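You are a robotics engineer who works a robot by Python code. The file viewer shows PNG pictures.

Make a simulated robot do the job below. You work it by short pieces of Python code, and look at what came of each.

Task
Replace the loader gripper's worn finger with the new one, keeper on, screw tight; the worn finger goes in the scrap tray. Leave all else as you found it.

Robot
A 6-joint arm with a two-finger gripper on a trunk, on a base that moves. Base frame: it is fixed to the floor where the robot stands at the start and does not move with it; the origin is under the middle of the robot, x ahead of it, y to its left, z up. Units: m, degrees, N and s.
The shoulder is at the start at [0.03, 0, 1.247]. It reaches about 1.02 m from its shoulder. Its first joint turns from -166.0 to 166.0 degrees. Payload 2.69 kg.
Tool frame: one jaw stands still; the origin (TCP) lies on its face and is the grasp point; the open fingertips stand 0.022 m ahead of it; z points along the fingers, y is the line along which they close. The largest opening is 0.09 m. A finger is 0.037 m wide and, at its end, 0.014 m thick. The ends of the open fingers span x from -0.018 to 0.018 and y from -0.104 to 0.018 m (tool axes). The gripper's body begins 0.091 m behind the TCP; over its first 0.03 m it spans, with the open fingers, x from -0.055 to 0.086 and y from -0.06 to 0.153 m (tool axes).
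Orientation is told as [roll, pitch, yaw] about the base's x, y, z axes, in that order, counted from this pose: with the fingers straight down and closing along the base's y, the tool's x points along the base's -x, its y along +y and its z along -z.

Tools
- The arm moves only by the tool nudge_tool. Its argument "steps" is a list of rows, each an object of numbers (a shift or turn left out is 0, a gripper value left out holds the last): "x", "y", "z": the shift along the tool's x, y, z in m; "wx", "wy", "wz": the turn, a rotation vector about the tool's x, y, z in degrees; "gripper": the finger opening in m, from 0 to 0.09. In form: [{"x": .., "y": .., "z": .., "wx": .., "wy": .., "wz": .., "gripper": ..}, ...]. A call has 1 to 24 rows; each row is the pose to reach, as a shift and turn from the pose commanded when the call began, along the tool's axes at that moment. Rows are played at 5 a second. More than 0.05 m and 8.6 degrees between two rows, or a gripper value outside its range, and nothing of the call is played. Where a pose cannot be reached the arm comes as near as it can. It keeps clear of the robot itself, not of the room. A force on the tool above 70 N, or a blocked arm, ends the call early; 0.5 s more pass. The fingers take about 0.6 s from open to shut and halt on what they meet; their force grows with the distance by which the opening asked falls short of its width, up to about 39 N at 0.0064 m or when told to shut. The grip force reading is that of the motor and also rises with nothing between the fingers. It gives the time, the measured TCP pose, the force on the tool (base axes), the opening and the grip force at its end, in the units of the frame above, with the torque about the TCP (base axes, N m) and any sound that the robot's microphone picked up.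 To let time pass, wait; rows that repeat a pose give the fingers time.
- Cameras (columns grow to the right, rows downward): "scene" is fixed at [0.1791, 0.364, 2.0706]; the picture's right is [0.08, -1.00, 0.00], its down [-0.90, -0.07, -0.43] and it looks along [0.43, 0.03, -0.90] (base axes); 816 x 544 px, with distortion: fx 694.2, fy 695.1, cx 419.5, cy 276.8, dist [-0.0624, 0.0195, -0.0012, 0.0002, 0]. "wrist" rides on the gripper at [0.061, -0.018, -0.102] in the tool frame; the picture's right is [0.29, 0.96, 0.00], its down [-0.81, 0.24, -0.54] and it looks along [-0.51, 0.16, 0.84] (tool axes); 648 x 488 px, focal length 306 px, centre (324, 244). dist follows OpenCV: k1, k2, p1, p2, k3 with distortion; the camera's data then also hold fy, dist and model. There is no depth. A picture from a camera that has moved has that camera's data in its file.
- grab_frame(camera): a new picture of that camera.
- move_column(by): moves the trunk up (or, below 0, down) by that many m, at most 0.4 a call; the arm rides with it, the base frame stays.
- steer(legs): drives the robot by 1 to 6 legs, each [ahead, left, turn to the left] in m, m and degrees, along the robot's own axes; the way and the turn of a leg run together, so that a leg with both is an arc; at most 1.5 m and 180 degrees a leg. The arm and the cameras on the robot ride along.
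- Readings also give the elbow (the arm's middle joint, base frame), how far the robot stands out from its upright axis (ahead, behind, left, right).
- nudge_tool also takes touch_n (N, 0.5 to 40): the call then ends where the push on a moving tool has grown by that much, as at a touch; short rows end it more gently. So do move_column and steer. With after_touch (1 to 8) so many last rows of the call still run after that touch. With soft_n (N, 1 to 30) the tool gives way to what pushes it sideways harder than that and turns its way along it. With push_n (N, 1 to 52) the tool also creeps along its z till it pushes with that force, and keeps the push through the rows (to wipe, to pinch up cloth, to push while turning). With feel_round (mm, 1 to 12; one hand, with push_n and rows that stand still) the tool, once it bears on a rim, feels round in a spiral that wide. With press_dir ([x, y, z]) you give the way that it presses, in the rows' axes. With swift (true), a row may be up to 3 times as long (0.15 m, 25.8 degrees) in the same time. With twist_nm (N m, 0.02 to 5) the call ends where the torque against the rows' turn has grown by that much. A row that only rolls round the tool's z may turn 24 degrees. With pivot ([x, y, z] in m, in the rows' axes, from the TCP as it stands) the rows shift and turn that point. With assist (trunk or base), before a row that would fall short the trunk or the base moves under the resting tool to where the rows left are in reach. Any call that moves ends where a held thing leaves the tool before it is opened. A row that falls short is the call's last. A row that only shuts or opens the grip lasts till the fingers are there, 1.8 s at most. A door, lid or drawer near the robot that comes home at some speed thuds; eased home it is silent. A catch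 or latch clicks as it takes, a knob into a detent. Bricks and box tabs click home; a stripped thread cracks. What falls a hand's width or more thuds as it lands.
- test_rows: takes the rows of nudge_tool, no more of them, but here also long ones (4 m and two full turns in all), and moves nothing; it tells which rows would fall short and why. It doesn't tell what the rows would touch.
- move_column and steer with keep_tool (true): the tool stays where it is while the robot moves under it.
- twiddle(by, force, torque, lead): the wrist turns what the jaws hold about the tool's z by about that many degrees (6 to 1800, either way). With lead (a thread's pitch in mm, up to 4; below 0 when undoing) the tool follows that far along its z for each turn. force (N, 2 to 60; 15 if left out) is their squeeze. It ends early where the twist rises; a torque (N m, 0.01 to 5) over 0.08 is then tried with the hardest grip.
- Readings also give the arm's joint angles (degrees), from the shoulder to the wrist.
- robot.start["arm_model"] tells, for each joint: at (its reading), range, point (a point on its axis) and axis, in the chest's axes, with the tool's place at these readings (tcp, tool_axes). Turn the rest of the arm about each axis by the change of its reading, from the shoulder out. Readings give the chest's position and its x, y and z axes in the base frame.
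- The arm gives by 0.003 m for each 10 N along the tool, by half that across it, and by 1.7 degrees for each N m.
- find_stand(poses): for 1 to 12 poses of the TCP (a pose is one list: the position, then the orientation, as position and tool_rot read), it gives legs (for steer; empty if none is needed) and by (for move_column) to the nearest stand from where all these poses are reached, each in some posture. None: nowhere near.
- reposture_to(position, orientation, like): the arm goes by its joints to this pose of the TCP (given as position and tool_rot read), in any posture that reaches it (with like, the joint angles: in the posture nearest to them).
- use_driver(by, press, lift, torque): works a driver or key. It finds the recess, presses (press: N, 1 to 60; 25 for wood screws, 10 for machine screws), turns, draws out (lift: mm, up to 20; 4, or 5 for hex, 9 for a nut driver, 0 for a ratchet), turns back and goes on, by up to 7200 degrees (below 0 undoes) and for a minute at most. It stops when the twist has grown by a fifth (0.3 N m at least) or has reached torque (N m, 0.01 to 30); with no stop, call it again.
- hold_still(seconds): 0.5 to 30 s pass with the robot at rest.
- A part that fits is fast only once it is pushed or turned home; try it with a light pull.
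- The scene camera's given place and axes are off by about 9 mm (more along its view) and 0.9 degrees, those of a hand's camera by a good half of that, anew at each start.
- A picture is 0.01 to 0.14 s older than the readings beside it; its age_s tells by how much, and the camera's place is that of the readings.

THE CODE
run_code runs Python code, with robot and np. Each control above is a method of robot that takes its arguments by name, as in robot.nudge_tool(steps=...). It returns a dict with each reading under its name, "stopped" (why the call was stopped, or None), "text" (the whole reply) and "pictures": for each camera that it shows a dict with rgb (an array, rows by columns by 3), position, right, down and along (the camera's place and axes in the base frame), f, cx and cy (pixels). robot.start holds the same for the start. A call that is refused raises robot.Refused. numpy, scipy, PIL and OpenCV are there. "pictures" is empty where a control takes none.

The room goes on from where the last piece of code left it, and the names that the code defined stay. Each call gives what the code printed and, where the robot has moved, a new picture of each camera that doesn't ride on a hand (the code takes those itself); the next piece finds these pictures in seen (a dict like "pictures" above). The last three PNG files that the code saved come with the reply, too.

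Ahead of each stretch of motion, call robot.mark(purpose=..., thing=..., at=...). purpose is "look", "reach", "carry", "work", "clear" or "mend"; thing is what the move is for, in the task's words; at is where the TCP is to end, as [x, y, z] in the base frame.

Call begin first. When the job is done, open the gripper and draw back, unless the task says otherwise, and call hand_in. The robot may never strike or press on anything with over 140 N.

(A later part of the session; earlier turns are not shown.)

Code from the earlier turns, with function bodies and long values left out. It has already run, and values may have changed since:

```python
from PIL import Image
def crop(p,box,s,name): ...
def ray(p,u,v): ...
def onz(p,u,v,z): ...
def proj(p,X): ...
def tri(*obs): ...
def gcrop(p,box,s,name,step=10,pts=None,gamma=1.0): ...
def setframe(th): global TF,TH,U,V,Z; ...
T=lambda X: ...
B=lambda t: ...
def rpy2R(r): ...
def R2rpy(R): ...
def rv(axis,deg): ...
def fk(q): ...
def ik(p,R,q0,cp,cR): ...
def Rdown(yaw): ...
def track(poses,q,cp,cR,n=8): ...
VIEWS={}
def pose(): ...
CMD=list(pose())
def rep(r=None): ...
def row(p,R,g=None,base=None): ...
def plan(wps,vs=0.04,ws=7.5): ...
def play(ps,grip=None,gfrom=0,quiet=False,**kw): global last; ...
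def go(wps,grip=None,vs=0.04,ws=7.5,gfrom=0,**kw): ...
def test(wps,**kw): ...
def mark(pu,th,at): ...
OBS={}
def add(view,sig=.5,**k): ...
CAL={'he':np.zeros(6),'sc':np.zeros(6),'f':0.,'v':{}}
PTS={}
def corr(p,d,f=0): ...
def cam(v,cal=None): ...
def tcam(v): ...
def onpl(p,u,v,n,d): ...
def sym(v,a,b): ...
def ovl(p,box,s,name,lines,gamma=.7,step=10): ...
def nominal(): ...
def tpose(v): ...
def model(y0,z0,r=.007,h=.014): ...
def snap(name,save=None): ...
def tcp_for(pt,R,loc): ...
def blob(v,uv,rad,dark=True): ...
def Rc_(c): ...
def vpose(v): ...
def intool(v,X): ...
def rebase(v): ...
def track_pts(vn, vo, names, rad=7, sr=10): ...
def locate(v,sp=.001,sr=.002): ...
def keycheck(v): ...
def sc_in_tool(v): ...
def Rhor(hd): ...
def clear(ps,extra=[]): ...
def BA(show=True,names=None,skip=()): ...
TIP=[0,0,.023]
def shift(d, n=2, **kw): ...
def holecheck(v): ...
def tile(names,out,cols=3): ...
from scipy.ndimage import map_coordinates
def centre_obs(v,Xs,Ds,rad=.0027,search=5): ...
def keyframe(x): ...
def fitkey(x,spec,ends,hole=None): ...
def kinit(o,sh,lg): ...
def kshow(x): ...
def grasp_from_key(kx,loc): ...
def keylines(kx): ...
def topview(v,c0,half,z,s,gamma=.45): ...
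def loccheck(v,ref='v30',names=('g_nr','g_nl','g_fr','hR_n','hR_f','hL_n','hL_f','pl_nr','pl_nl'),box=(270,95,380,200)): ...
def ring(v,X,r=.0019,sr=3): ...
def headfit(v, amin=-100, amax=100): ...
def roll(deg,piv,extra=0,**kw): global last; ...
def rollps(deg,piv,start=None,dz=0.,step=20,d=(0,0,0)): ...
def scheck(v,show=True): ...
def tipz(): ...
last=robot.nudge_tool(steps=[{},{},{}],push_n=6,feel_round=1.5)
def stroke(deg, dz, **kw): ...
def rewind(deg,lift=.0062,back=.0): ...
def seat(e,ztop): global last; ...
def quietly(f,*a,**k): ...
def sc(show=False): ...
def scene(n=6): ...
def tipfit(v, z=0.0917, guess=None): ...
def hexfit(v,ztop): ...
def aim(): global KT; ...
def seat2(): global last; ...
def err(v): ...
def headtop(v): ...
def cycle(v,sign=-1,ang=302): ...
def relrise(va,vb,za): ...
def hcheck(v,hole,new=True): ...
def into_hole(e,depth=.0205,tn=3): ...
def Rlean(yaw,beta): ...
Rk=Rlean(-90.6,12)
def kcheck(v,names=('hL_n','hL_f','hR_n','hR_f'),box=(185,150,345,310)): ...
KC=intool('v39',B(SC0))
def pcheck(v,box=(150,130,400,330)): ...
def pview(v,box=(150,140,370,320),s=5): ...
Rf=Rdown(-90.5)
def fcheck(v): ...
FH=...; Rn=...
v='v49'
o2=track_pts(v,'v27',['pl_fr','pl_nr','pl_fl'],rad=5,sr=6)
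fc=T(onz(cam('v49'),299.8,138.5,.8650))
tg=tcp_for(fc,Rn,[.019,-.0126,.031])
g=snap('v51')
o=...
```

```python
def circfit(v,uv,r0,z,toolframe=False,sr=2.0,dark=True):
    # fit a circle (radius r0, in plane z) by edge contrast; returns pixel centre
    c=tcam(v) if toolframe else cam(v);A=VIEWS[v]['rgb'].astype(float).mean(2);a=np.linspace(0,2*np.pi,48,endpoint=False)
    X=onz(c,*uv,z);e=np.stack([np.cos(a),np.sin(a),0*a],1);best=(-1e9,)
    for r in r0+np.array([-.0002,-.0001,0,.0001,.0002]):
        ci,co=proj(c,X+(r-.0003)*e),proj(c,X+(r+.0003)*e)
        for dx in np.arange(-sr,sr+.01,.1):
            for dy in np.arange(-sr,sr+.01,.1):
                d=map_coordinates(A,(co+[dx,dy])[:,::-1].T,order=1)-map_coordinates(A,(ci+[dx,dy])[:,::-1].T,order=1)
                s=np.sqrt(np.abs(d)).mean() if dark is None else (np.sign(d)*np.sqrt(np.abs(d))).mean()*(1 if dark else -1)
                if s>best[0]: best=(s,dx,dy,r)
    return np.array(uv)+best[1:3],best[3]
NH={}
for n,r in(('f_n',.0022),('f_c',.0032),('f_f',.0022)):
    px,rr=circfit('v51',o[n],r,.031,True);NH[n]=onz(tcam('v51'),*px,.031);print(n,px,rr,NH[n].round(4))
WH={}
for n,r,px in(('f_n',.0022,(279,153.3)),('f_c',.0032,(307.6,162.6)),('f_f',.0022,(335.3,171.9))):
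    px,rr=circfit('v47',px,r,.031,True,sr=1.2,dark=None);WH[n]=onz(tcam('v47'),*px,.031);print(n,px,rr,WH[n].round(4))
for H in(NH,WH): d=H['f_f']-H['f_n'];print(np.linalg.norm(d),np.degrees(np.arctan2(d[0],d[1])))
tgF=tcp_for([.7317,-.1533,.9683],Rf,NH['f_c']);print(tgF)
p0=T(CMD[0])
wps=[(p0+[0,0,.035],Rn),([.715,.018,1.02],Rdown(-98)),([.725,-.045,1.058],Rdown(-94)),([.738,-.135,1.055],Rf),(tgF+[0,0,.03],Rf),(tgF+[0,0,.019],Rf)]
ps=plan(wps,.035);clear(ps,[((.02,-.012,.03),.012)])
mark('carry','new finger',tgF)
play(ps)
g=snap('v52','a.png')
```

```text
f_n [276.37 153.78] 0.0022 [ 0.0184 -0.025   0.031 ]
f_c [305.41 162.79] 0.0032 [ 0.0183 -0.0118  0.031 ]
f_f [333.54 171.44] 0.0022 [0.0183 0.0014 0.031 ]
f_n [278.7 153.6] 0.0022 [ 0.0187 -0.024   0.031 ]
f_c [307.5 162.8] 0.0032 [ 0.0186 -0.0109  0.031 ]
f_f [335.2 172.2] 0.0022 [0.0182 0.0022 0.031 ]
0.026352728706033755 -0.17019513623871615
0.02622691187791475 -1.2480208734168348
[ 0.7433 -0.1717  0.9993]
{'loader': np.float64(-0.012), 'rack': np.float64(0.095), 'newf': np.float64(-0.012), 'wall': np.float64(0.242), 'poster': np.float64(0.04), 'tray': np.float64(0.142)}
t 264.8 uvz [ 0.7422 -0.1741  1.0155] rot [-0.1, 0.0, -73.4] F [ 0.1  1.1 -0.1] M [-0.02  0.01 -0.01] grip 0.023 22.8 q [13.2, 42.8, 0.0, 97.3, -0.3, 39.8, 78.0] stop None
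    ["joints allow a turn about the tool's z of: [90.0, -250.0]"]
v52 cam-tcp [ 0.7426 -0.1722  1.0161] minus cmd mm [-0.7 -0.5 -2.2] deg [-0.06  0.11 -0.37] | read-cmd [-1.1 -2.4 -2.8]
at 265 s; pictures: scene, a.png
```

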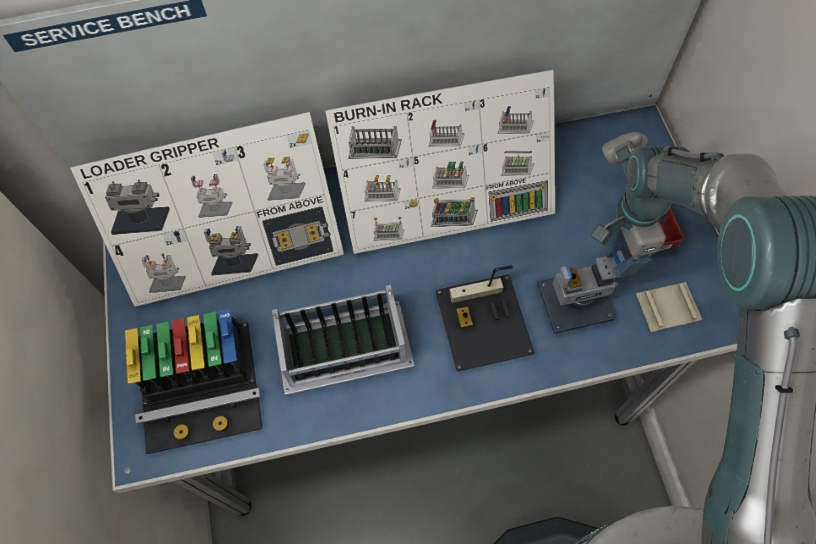

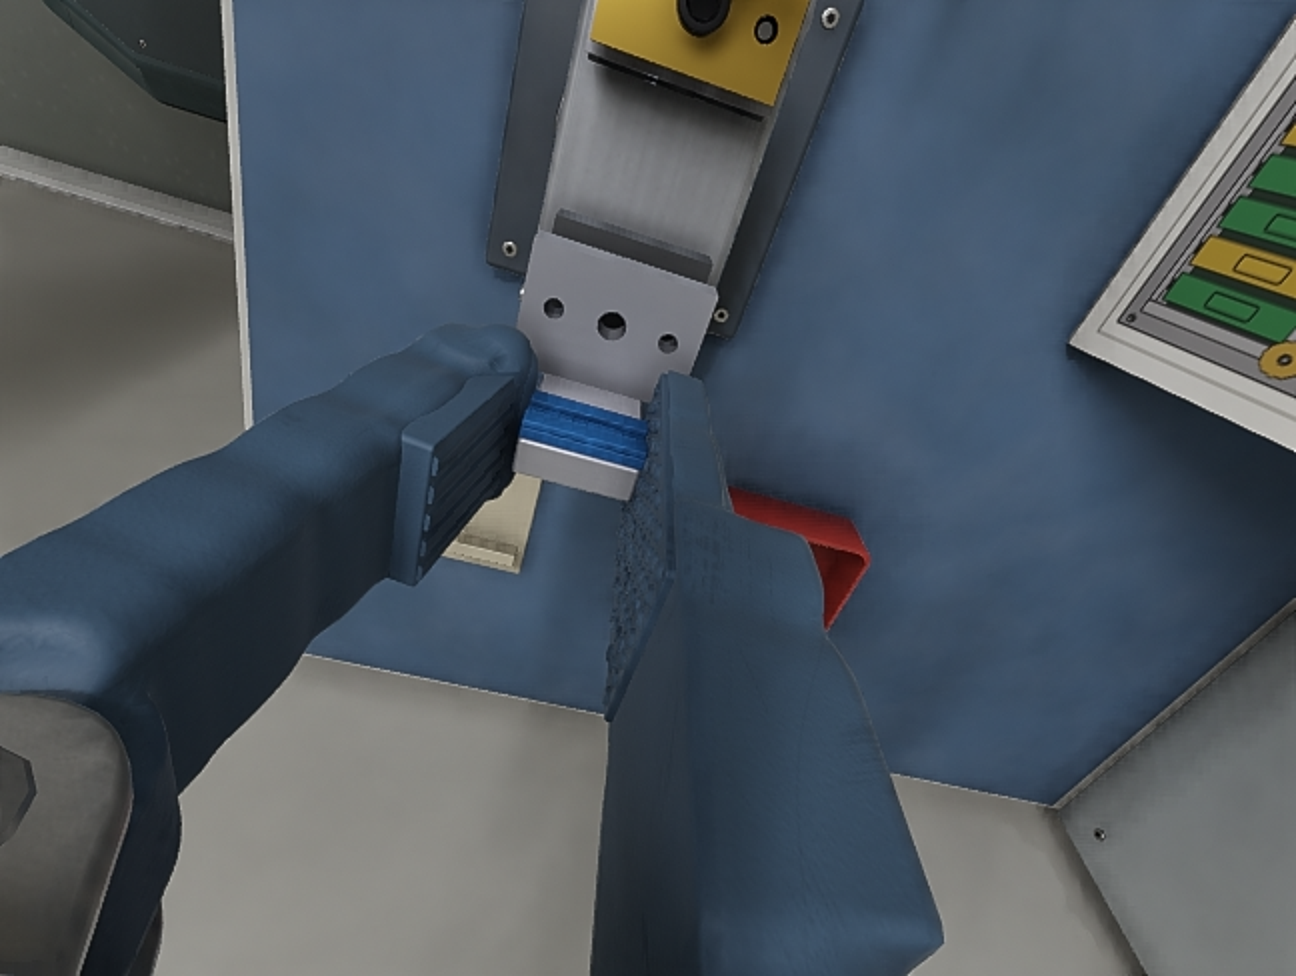

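```python
print([(n,OBS[(vv,n)][0].round(1)) for vv,n in OBS if vv=='v46'],[(n,OBS[(vv,n)][0].round(1)) for vv,n in OBS if vv=='v45'])
def lloc(v):
    CAL['v'].pop(v,None)
    for k in [k for k in OBS if k[0]==v]: OBS.pop(k)
    o=quietly(track_pts,v,'v45',['g_nr','g_fr'],rad=5,sr=8);add(v,.4,**o);quietly(locate,v)
    o2={'hL_f':ring(v,PTS['hL_f'],sr=4)};add(v,.3,**o2);o.update(o2);locate(v)
    print({n:(np.array(o[n])-proj(cam(v),PTS[n])[0]).round(2) for n in o});return o
o46=lloc('v46');o52=lloc('v52')
p,R=vpose('v46');PIN={n:p+R@WH[n] for n in WH};print({n:T(PIN[n]) for n in PIN})
def ferr(v):
    H={}
    for n,r in(('f_n',.0022),('f_c',.0032),('f_f',.0022)):
        px,rr=circfit(v,proj(tcam(v),NH[n])[0],r,.031,True,sr=1.5);H[n]=onz(tcam(v),*px,.031)
    p,R=vpose(v);E={n:T(p+R@H[n]-PIN[n]) for n in H}
    print('slip',{n:((H[n]-NH[n])*1e3).round(1) for n in H});print('err mm',{n:(E[n]*1e3).round(1) for n in E});return E
E=ferr('v52')
gcrop(VIEWS['v52'],(230,0,430,200),5,'a.png',gamma=.7,pts=list(o52.values()))
gcrop(VIEWS['v46'],(230,0,430,200),5,'b.png',gamma=.7,pts=list(o46.values()))
```

```text
[('g_nr', array([248.9, 128.8]))] [('g_nr', array([235.6, 122.3])), ('g_fr', array([349.1, 158.8])), ('b_nl', array([235.6, 207. ])), ('b_fl', array([296.3, 222.8])), ('b_fr', array([291.7, 239. ])), ('b_nr', array([233. , 222.8]))]
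loc v46 [-0.5 -0.9  0.3  0.5  0.5 -0. ] rms 0.24 tcp [ 0.742  -0.1723  0.9987] [  0.26   0.24 -72.93]
{'g_nr': array([-0.16,  0.07]), 'hL_f': array([0.06, 0.01])}
loc v52 [ 0.  -0.2 -0.5 -0.3  0.3 -0.3] rms 0.18 tcp [ 0.7425 -0.1719  1.0164] [ -0.1   -0.08 -73.34]
{'g_nr': array([-0.02, -0.13]), 'hL_f': array([0.01, 0.04])}
{'f_n': array([ 0.7183, -0.1533,  0.9676]), 'f_c': array([ 0.7314, -0.1535,  0.9677]), 'f_f': array([ 0.7445, -0.154 ,  0.9677])}
slip {'f_n': array([-0.,  0.,  0.]), 'f_c': array([-0.,  0.,  0.]), 'f_f': array([-0., -0.,  0.])}
err mm {'f_n': array([-0.5,  0.1, 17.8]), 'f_c': array([-0.4,  0.1, 17.7]), 'f_f': array([-0.4,  0.4, 17.7])}
at 265 s; pictures: a.png, b.png
```

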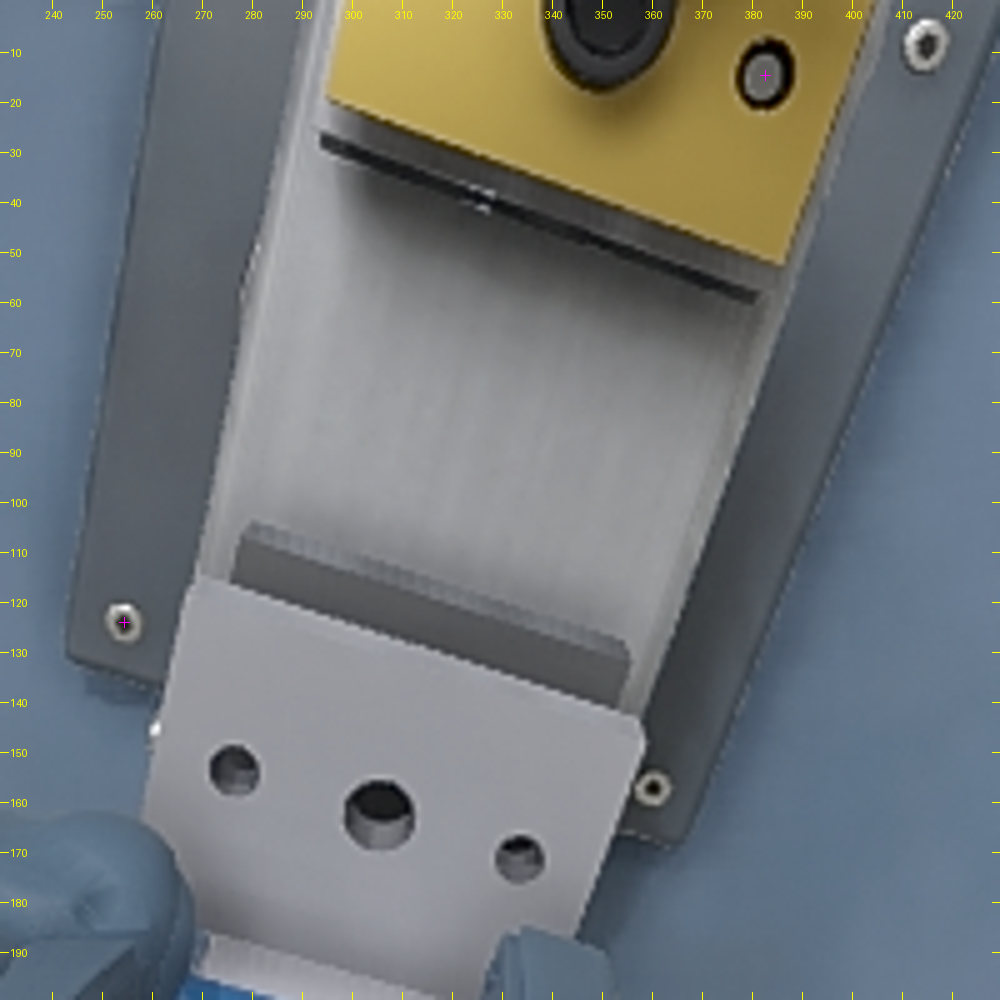

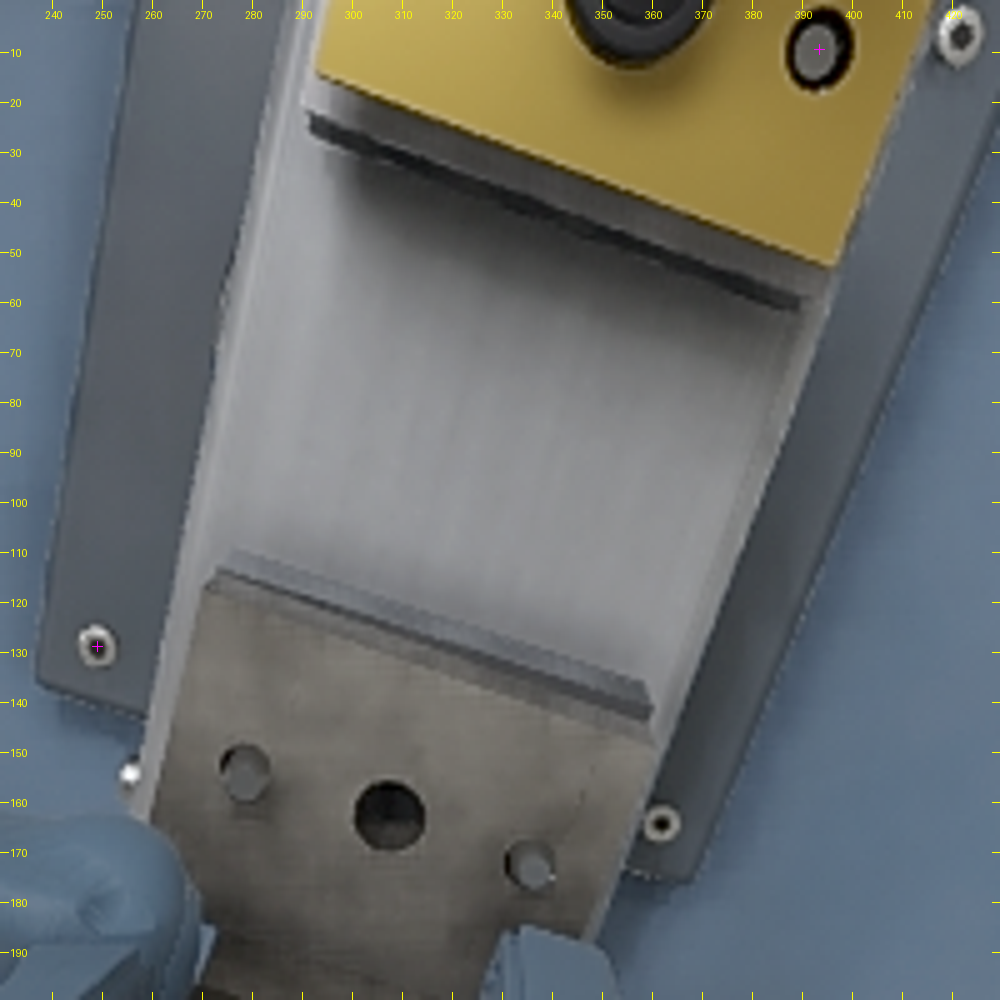

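```python
shift([0,0,-.021],n=7,touch_n=5)
g=snap('v53');o=lloc('v53');E=ferr('v53')
gcrop(g,(230,60,400,260),5,'a.png',gamma=.7,pts=list(o.values()))
```

```text
t 266.3 uvz [ 0.7416 -0.1732  1.009 ] rot [-0.1, 0.0, -73.4] F [ 0.2 -0.3  1.9] M [-0.02 -0.    0.04] grip 0.023 22.7 q [13.2, 43.5, 0.0, 97.4, -0.2, 39.0, 78.0] stop stopped in row 5: the force on the tool changed by as much as was asked; the commanded pose now lies on the row's line, as far along as the tool got
    ["joints allow a turn about the tool's z of: [90.0, -250.0]", "stopped in row 5: the force on the tool changed by as much as was asked; the commanded pose now lies on the row's line, as far along as the tool got"]
v53 cam-tcp [ 0.7422 -0.1728  1.0089] minus cmd mm [ 0.6  0.5 -0.1] deg [-0.02  0.01  0.03] | read-cmd [0. 0. 0.]
loc v53 [ 0.4 -0.9 -1.2 -0.4  0.9  0.4] rms 0.49 tcp [ 0.7423 -0.1713  1.0094] [ -0.05  -0.02 -73.36]
{'g_nr': array([-0.22,  0.08]), 'g_fr': array([ 0.07, -0.39]), 'hL_f': array([0.03, 0.1 ])}
slip {'f_n': array([0. , 0.1, 0. ]), 'f_c': array([0. , 0.1, 0. ]), 'f_f': array([-0.1,  0.1,  0. ])}
err mm {'f_n': array([-0.5,  0.7, 10.8]), 'f_c': array([-0.5,  0.7, 10.8]), 'f_f': array([-0.4,  0.9, 10.7])}
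at 266 s; pictures: scene, a.png
```

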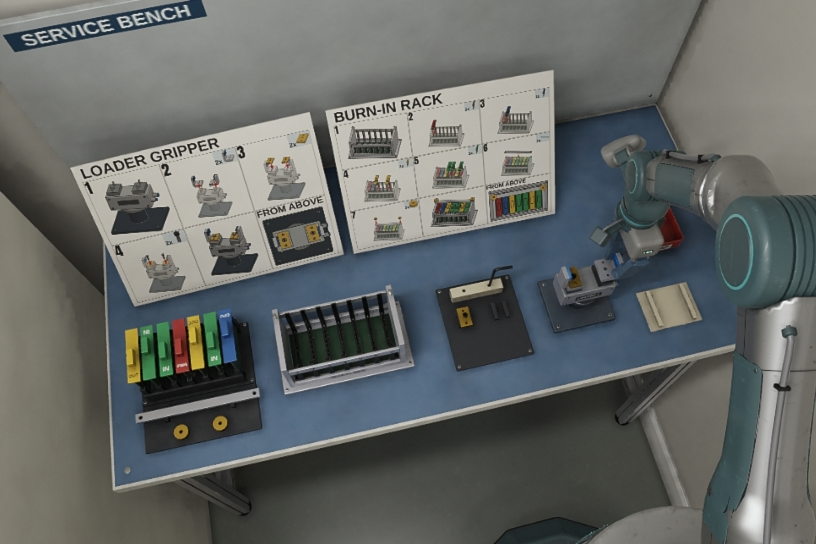

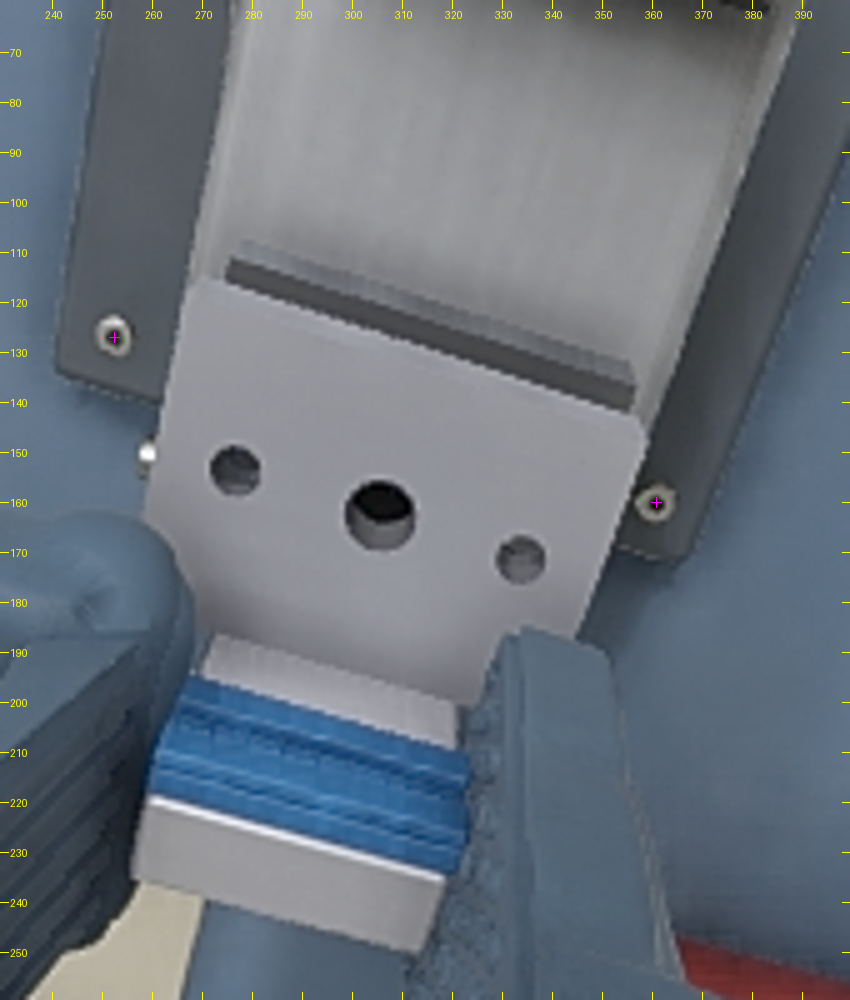

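```python
rebase('v53')
d=np.array([.0006,-.0007,0])
ps=[(CMD[0]+B(d+[0,0,z]),CMD[1]) for z in(0.0003,-.0005,-.002,-.004,-.007,-.010,-.013)]
play(ps,touch_n=6)
g=snap('v54');o=lloc('v54');E=ferr('v54')
gcrop(g,(230,60,400,260),5,'a.png',gamma=.7,pts=list(o.values()))
```

```text
t 268.0 uvz [ 0.7434 -0.1737  0.9972] rot [0.1, -0.2, -73.4] F [ 2.4 -3.1  4.1] M [ 0.03 -0.03  0.03] grip 0.023 22.8 q [13.2, 44.5, 0.0, 97.5, -0.3, 37.6, 78.0] stop None
    ["joints allow a turn about the tool's z of: [90.0, -250.0]"]
v54 cam-tcp [ 0.7431 -0.1718  0.9991] minus cmd mm [0.1 0.2 2.6] deg [-0.07 -0.21 -0.01] | read-cmd [ 0.5 -1.7  0.8]
loc v54 [-0.6 -0.4  0.4 -0.8  0.7 -0.1] rms 0.51 tcp [ 0.7425 -0.1719  0.9985] [  0.2   -0.13 -73.35]
{'g_nr': array([-0.42, -0.05]), 'g_fr': array([ 0.21, -0.13]), 'hL_f': array([0.06, 0.06])}
slip {'f_n': array([-0.3,  0.2,  0. ]), 'f_c': array([0. , 0.1, 0. ]), 'f_f': array([-0.2,  0.4,  0. ])}
err mm {'f_n': array([-0.1, -0.3, -0.2]), 'f_c': array([-0.1,  0.1, -0.3]), 'f_f': array([ 0.2,  0.1, -0.3])}
at 268 s; pictures: scene, a.png
```

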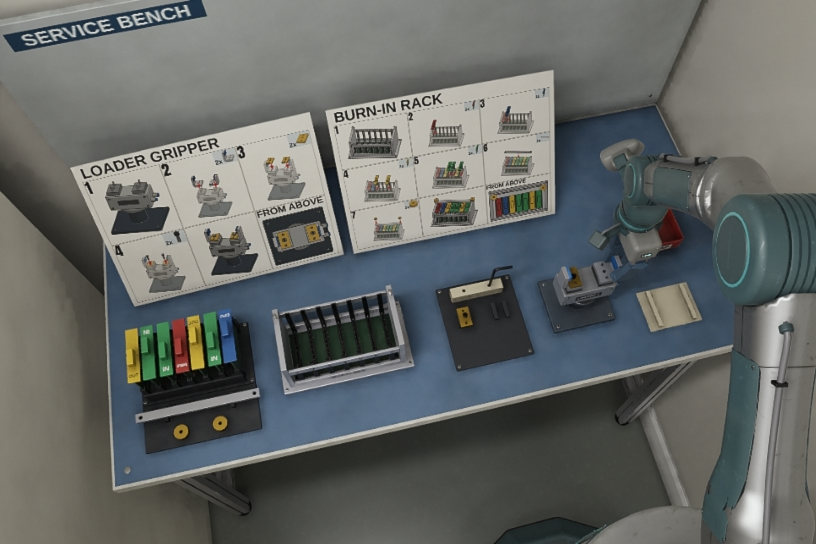

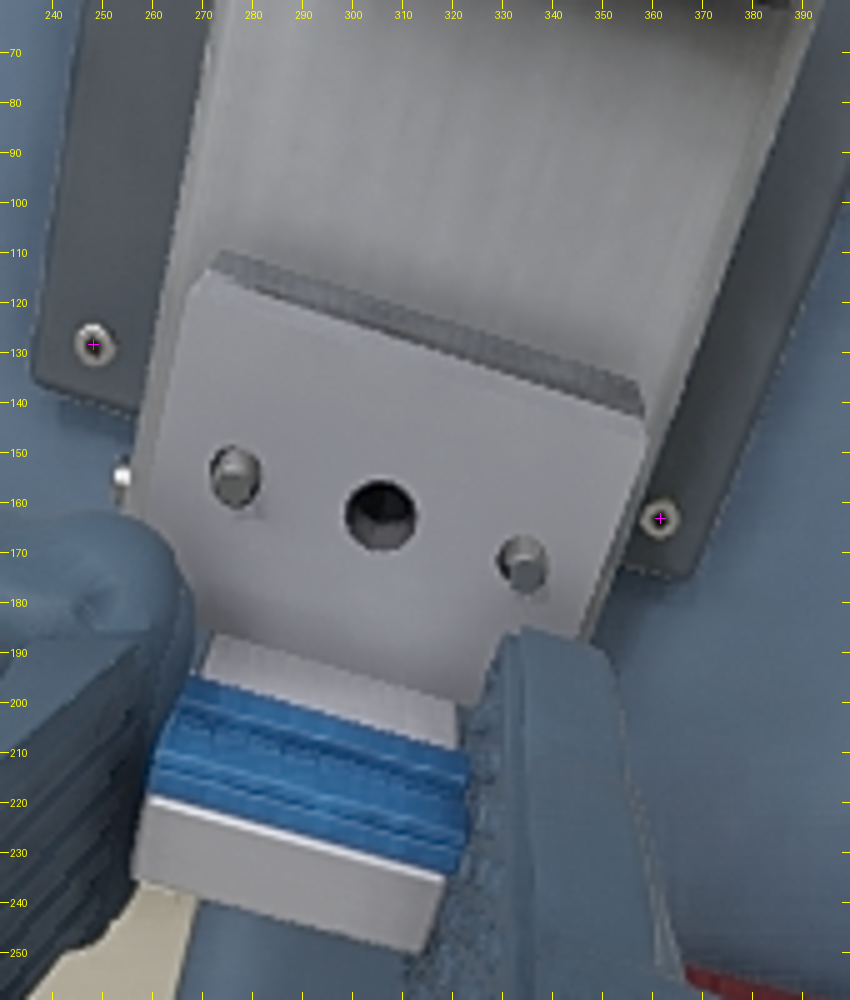

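```python
v='v49'
kn=onz(cam(v),*blob(v,(371.5,54.5),7),.868);kf=onz(cam(v),*blob(v,(426,63),7),.868)
print(T(kn),T(kf),np.linalg.norm(kf-kn),np.degrees(np.arctan2(*T(kf-kn)[1::-1])))
print(TF.T@Rk, KC, TIP)
print(list(VIEWS)[-25:])
for v in ['v38','v39','v40','v41','v42','v43','v44']:
    if v in VIEWS: p,R=vpose(v);print(v,T(p),T(p+R@TIP),VIEWS[v]['grip'])
im=Image.new('RGB',(1600,1000))
for i,v in enumerate(['v38','v39','v40','v41','v42','v43']):
    if v in VIEWS: im.paste(Image.fromarray(VIEWS[v]['rgb']).crop((160,100,400,325)).resize((533,500),Image.BICUBIC),(533*(i%3),500*(i//3)))
im.save('a.png')
gcrop(VIEWS['v49'],(340,5,470,110),7,'b.png',gamma=.7)
```

```text
[0.7324 0.0973 0.868 ] [0.7585 0.0968 0.868 ] 0.026172521518439906 -0.9609546352528168
[[ 0.0105  0.9781  0.2079]
 [ 0.9999 -0.0102 -0.0022]
 [ 0.      0.2079 -0.9781]] [-0.0043 -0.0185  0.0154] [0, 0, 0.023]
['s19', 's20', 's21', 's22', 'v34', 'v35', 'v36', 'v37', 'v38', 'v39', 'v40', 'v41', 'v42', 'v43', 'v44', 'v45', 'v46', 'v47', 'v48', 'v49', 'v50', 'v51', 'v52', 'v53', 'v54']
v38 [ 0.7477 -0.1481  0.9932] [ 0.7525 -0.1481  0.9707] 0.0468
v39 [ 0.7466 -0.1491  0.9922] [ 0.7513 -0.149   0.9697] 0.0366
v40 [ 0.7475 -0.1507  1.0082] [ 0.7522 -0.1506  0.9857] 0.0366
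v41 [ 0.7456 -0.1443  1.0149] [ 0.7504 -0.1442  0.9924] 0.0366
v42 [0.7621 0.0994 0.8998] [0.7669 0.0994 0.8773] 0.0366
v43 [0.7598 0.1002 0.8865] [0.7645 0.1003 0.864 ] 0.0366
v44 [0.7607 0.101  0.8886] [0.7653 0.101  0.8661] 0.0438
at 268 s; pictures: a.png, b.png
```

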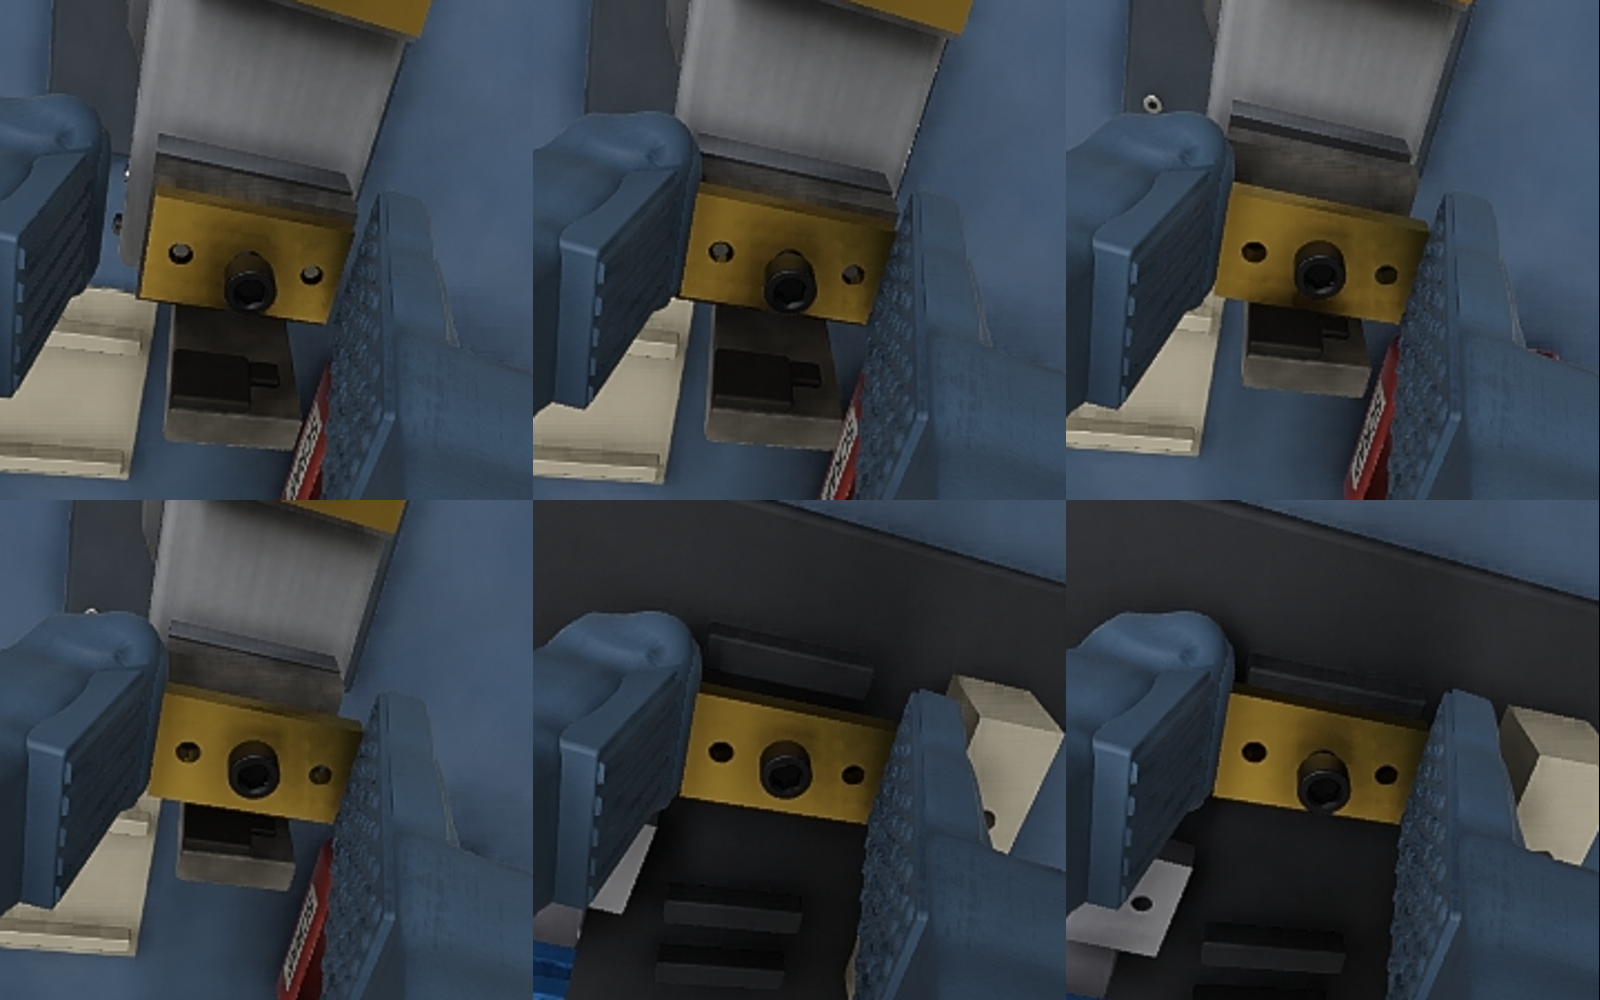

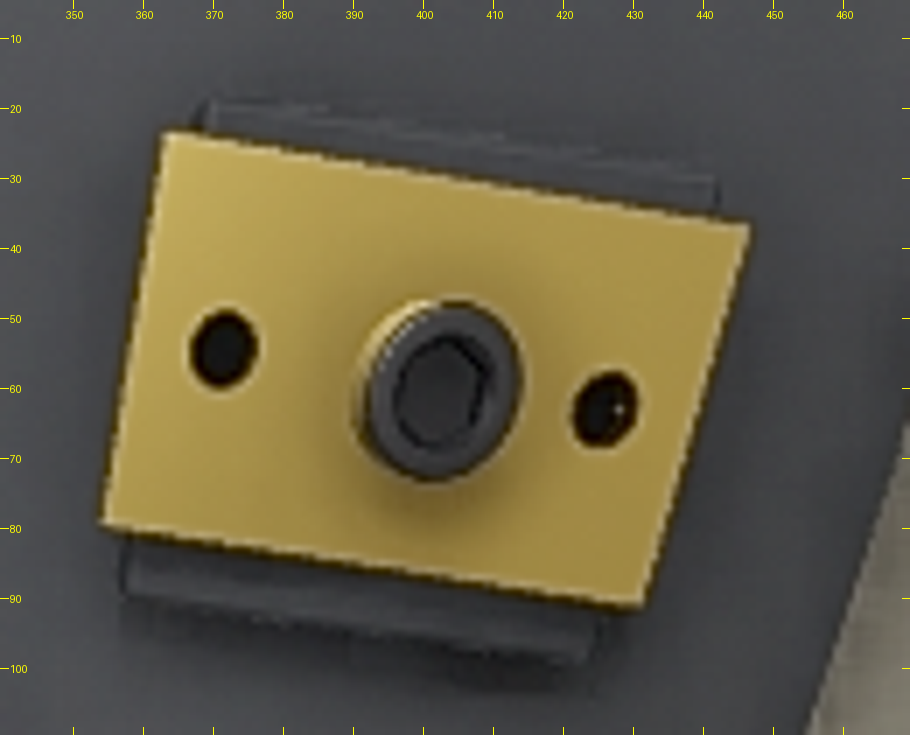

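```python
PTS['k_n']=kn;PTS['k_f']=kf;add('v49',k_n=blob('v49',(371.5,54.5),7),k_f=blob('v49',(426,63),7))
p0=T(CMD[0]);mark('work','new finger',p0-[0,0,.002])
shift([0.0004,-.0004,-.002],n=1)
p0=T(CMD[0]);mark('clear','new finger',[.745,-.172,1.045])
play([(CMD[0]+B([0,0,.002]),CMD[1]),(CMD[0]+B([.0005,0,.003]),CMD[1]),(CMD[0]+B([.0015,0,.004]),CMD[1])],grip=.046)
kc=T(kn+kf)/2;Rk2=Rlean(-91.0,12)
tgK=tcp_for(kc,Rk2,np.array(KC)+[-.002,-.0015,0.0003]);print(tgK,tgK+T(Rk2@TIP))
if last['grip_width']>.03:
    wps=[([.746,-.172,1.03],Rf),([.746,-.15,1.052],Rf),([.745,-.07,1.055],Rlean(-90.7,3)),([.745,.04,1.02],Rlean(-90.9,8)),([.757,.098,.955],Rk2),(tgK+[.001,0,.015],Rk2)]
    ps=plan(wps,.035)
    play(ps[:2],quiet=True) if False else None
    mark('reach','keeper',tgK)
    play(ps)
    g=snap('v55','a.png')
```

```text
t 268.4 uvz [ 0.7434 -0.1737  0.9971] rot [0.1, -0.1, -73.4] F [2.7 0.3 7.5] M [ 0.12  0.04 -0.01] grip 0.023 22.8 q [13.2, 44.6, 0.0, 97.4, -0.2, 37.7, 77.9] stop None
    ["joints allow a turn about the tool's z of: [90.0, -250.0]"]
t 269.3 uvz [ 0.7434 -0.1741  0.9975] rot [0.0, 0.0, -73.4] F [-0.6 -0.5  0.1] M [ 0.02 -0.02  0.01] grip 0.0463 0.0 q [13.3, 44.7, 0.0, 97.1, -0.1, 38.0, 77.8] stop None
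    ["joints allow a turn about the tool's z of: [90.0, -250.0]"]
[0.7619 0.103  0.8875] [0.7667 0.103  0.865 ]
t 273.1 uvz [0.7625 0.1002 0.901 ] rot [11.9, -0.2, -73.4] F [-1.   0.4 -1.3] M [-0.02 -0.03  0.01] grip 0.0463 0.0 q [-14.9, 53.7, 0.0, 100.1, -13.7, 14.9, 118.8] stop None
    ["joints allow a turn about the tool's z of: [50.0, -290.0]"]
v55 cam-tcp [0.7625 0.1018 0.9029] minus cmd mm [-0.4 -1.3  0.5] deg [-0.18  0.03  0.13] | read-cmd [-0.4 -2.8 -1.5]
at 273 s; pictures: scene, a.png
```

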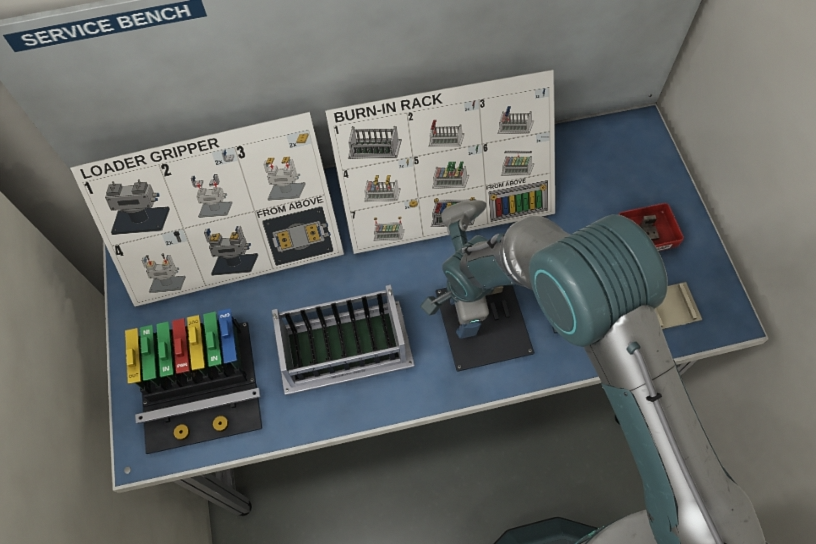

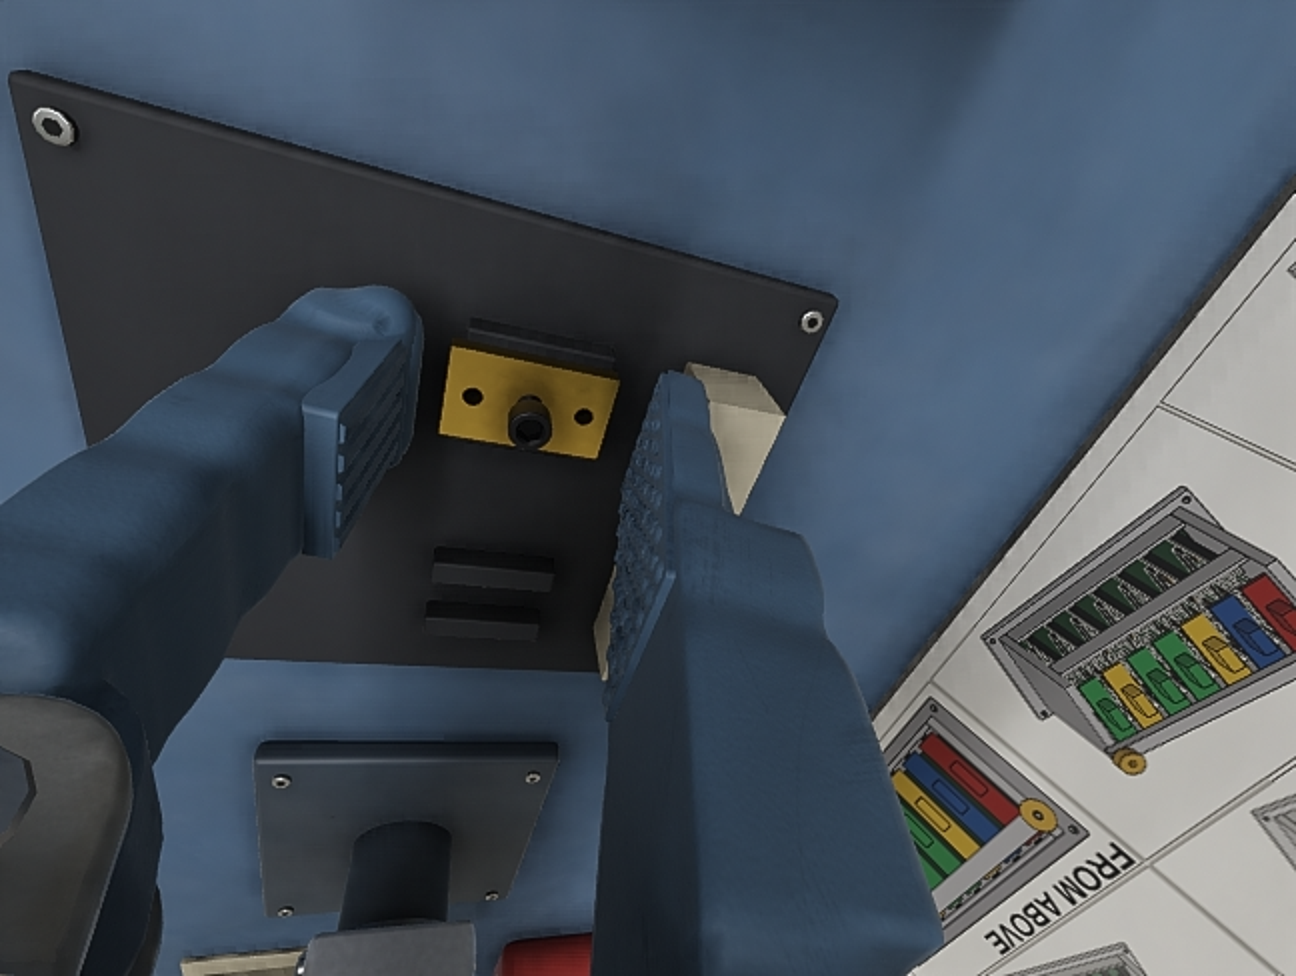

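```python
def kloc(v,kp=None):
    CAL['v'].pop(v,None)
    o={n:blob(v,proj(cam(v),PTS[n])[0],7) for n in('k_n','k_f')}
    for n,r in(('pl_nl',6),('pl_fl',3.5),('g_nl',3),('g_fl',2.5)):
        u=proj(cam(v),PTS[n])[0]
        if 8<u[0]<640 and 8<u[1]<480:
            u=blob(v,u,r*2.6,dark=False);o[n]=u
    add(v,.7,**o);add(v,.3,k_n=o['k_n'],k_f=o['k_f']);locate(v);print({n:(np.array(o[n])-proj(cam(v),PTS[n])[0]).round(1) for n in o})
    p,R=vpose(v);print('keeper in tool',intool(v,(PTS['k_n']+PTS['k_f'])/2).round(4),'tip',T(p+R@TIP),o['k_n'],o['k_f']);return o
o=kloc('v55')
print(T(tri([('v49',OBS[('v49','k_n')][0]),('v55',o['k_n'])])) if False else '')
gcrop(VIEWS['v55'],(180,130,430,300),4,'a.png',gamma=.6,pts=list(o.values()))
```

```text
loc v55 [ 1.6 -0.8  0.1 -1.   0.8 -0.9] rms 2.86 tcp [0.764  0.1027 0.9028] [ 12.    -0.25 -73.32]
{'k_n': array([-0.3,  0.5]), 'k_f': array([0.2, 0.5]), 'pl_nl': array([ 0.6, -5.2]), 'pl_fl': array([-0.9, -3.6]), 'g_nl': array([-0.5, -0.6]), 'g_fl': array([ 1.8, -0.8])}
keeper in tool [-0.0058 -0.0253  0.0302] tip [0.7688 0.1025 0.8803] (np.float64(235.84), np.float64(197.81)) (np.float64(291.33), np.float64(207.94))
at 273 s; pictures: a.png
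```

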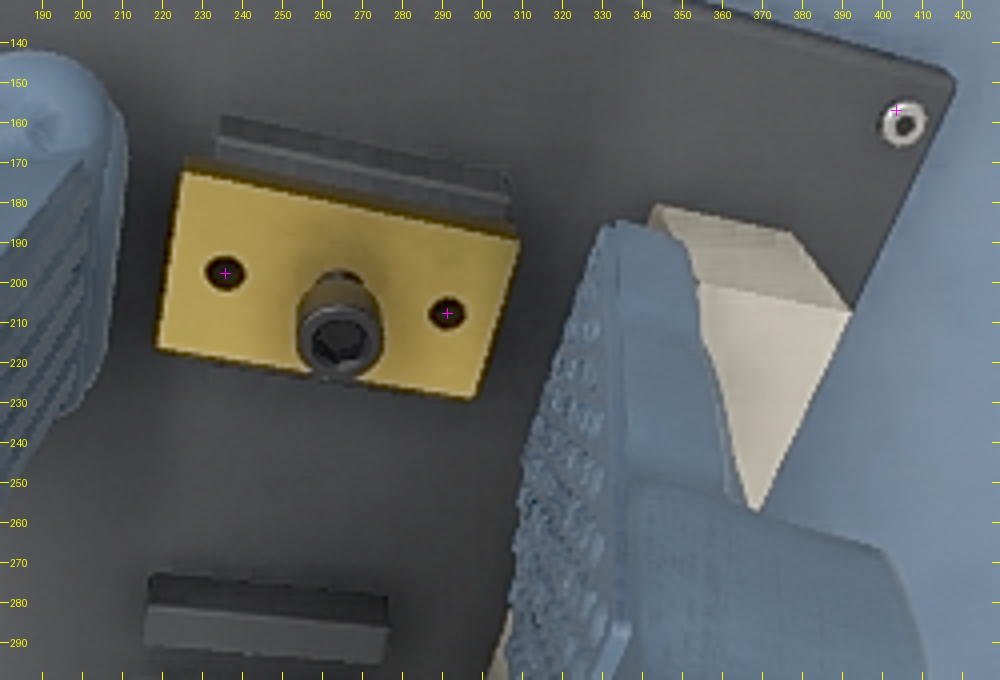

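```python
def kloc(v):
    CAL['v'].pop(v,None)
    for k in [k for k in OBS if k[0]==v]: OBS.pop(k)
    o={n:blob(v,proj(cam(v),PTS[n])[0],7) for n in('k_n','k_f')};add(v,.3,**o);quietly(locate,v)
    for n,r in(('pl_nl',7),('pl_fl',3.8)):
        u=proj(cam(v),PTS[n])[0]
        if 10<u[0]<640 and 10<u[1]<480: o[n]=blob(v,u,r);add(v,.8,**{n:o[n]})
    locate(v);print({n:(np.array(o[n])-proj(cam(v),PTS[n])[0]).round(1) for n in o})
    p,R=vpose(v);print('keeper in tool',intool(v,(PTS['k_n']+PTS['k_f'])/2).round(4),'tip',T(p+R@TIP),o['k_n'],o['k_f']);return o
o=kloc('v55')
p,R=vpose('v55');d=tgK+[-.0005,0,-.0006]-T(p);print(d)
mark('reach','keeper',tgK)
shift(d,n=3,touch_n=5)
g=snap('v56');o=kloc('v56')
gcrop(g,(180,130,430,300),4,'a.png',gamma=.6,pts=list(o.values()))
```

```text
loc v55 [ 1.6 -0.8  0.4  0.7  0.1 -0.4] rms 0.63 tcp [0.764  0.1027 0.9025] [ 11.95  -0.16 -73.35]
{'k_n': array([-0.3,  0. ]), 'k_f': array([0.1, 0. ]), 'pl_nl': array([0.5, 0. ]), 'pl_fl': array([ 0.9, -0. ])}
keeper in tool [-0.0058 -0.0252  0.0299] tip [0.7688 0.1025 0.88  ] (np.float64(235.84), np.float64(197.81)) (np.float64(291.33), np.float64(207.94))
[-0.0026  0.0004 -0.0156]
t 274.2 uvz [0.7599 0.1012 0.8844] rot [11.9, -0.2, -73.4] F [-0.  -0.1 -0.1] M [-0.   -0.01  0.03] grip 0.0463 0.0 q [-15.0, 55.4, 0.0, 100.1, -15.5, 13.3, 120.7] stop None
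    ["joints allow a turn about the tool's z of: [50.0, -290.0]"]
v56 cam-tcp [0.7591 0.1024 0.8858] minus cmd mm [-1.2 -1.1 -1.1] deg [-0.29  0.03  0.15] | read-cmd [-0.4 -2.2 -2.5]
loc v56 [ 1.3 -0.2  1.8  0.1  0.5 -0.6] rms 0.57 tcp [0.7609 0.102  0.8845] [ 11.98  -0.3  -73.31]
{'k_n': array([-0.1,  0. ]), 'k_f': array([ 0. , -0.1]), 'pl_fl': array([0.8, 0.7])}
keeper in tool [-0.0051 -0.0185  0.013 ] tip [0.7657 0.1018 0.862 ] (np.float64(242.22), np.float64(217.12)) (np.float64(302.56), np.float64(226.98))
at 274 s; pictures: scene, a.png
```

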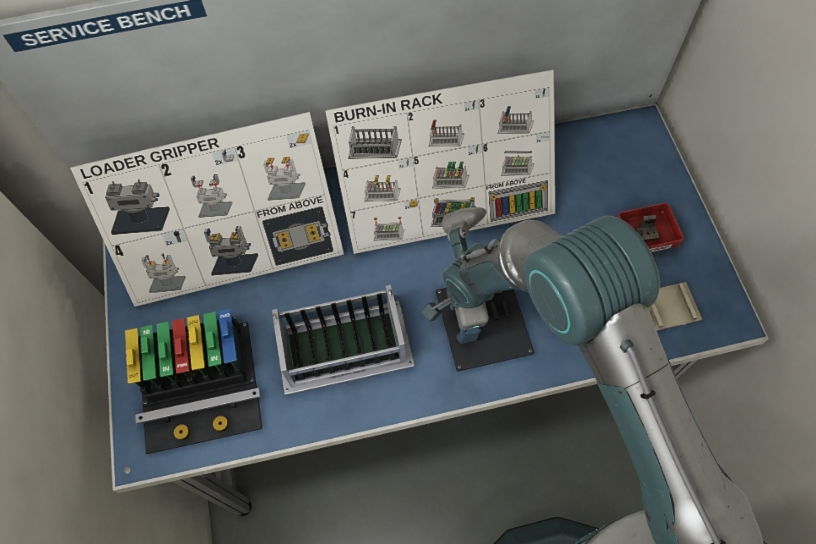

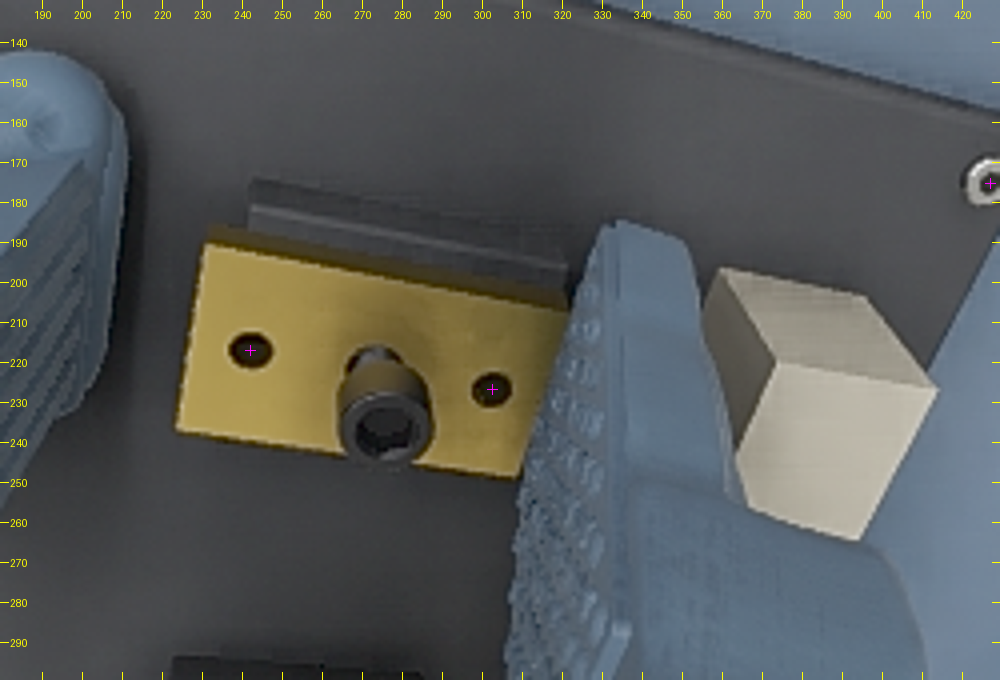

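```python
q=(CMD[0]+B([0.0001,.0008,.0021]),CMD[1])
play([q,q,q],grip=.0335,gfrom=2)
g=snap('v57');o=kloc('v57')
gcrop(g,(180,130,430,300),4,'a.png',gamma=.6,pts=list(o.values()))
```

```text
t 275.5 uvz [0.7596 0.1013 0.888 ] rot [11.9, -0.3, -73.4] F [ 0.2 -0.6  0.9] M [-0.04 -0.05  0.01] grip 0.037 19.0 q [-15.2, 55.1, 0.0, 100.2, -15.4, 13.6, 120.7] stop None
    ['mean force: [0.09, -0.19, 0.05]', "joints allow a turn about the tool's z of: [50.0, -290.0]"]
v57 cam-tcp [0.7599 0.1021 0.8897] minus cmd mm [-0.5 -2.1  0.7] deg [-0.21  0.02  0.09] | read-cmd [-0.7 -3.  -1. ]
loc v57 [ 0.4 -1.9  0.1  1.3 -0.7 -0.9] rms 0.83 tcp [0.7599 0.1038 0.8885] [ 11.9   -0.17 -73.38]
{'k_n': array([-0.4,  0.1]), 'k_f': array([ 0.1, -0. ]), 'pl_nl': array([ 0.8, -0.3]), 'pl_fl': array([1.2, 0. ])}
keeper in tool [-0.0069 -0.0183  0.0172] tip [0.7646 0.1036 0.866 ] (np.float64(244.06), np.float64(216.65)) (np.float64(302.74), np.float64(226.13))
at 276 s; pictures: scene, a.png
```

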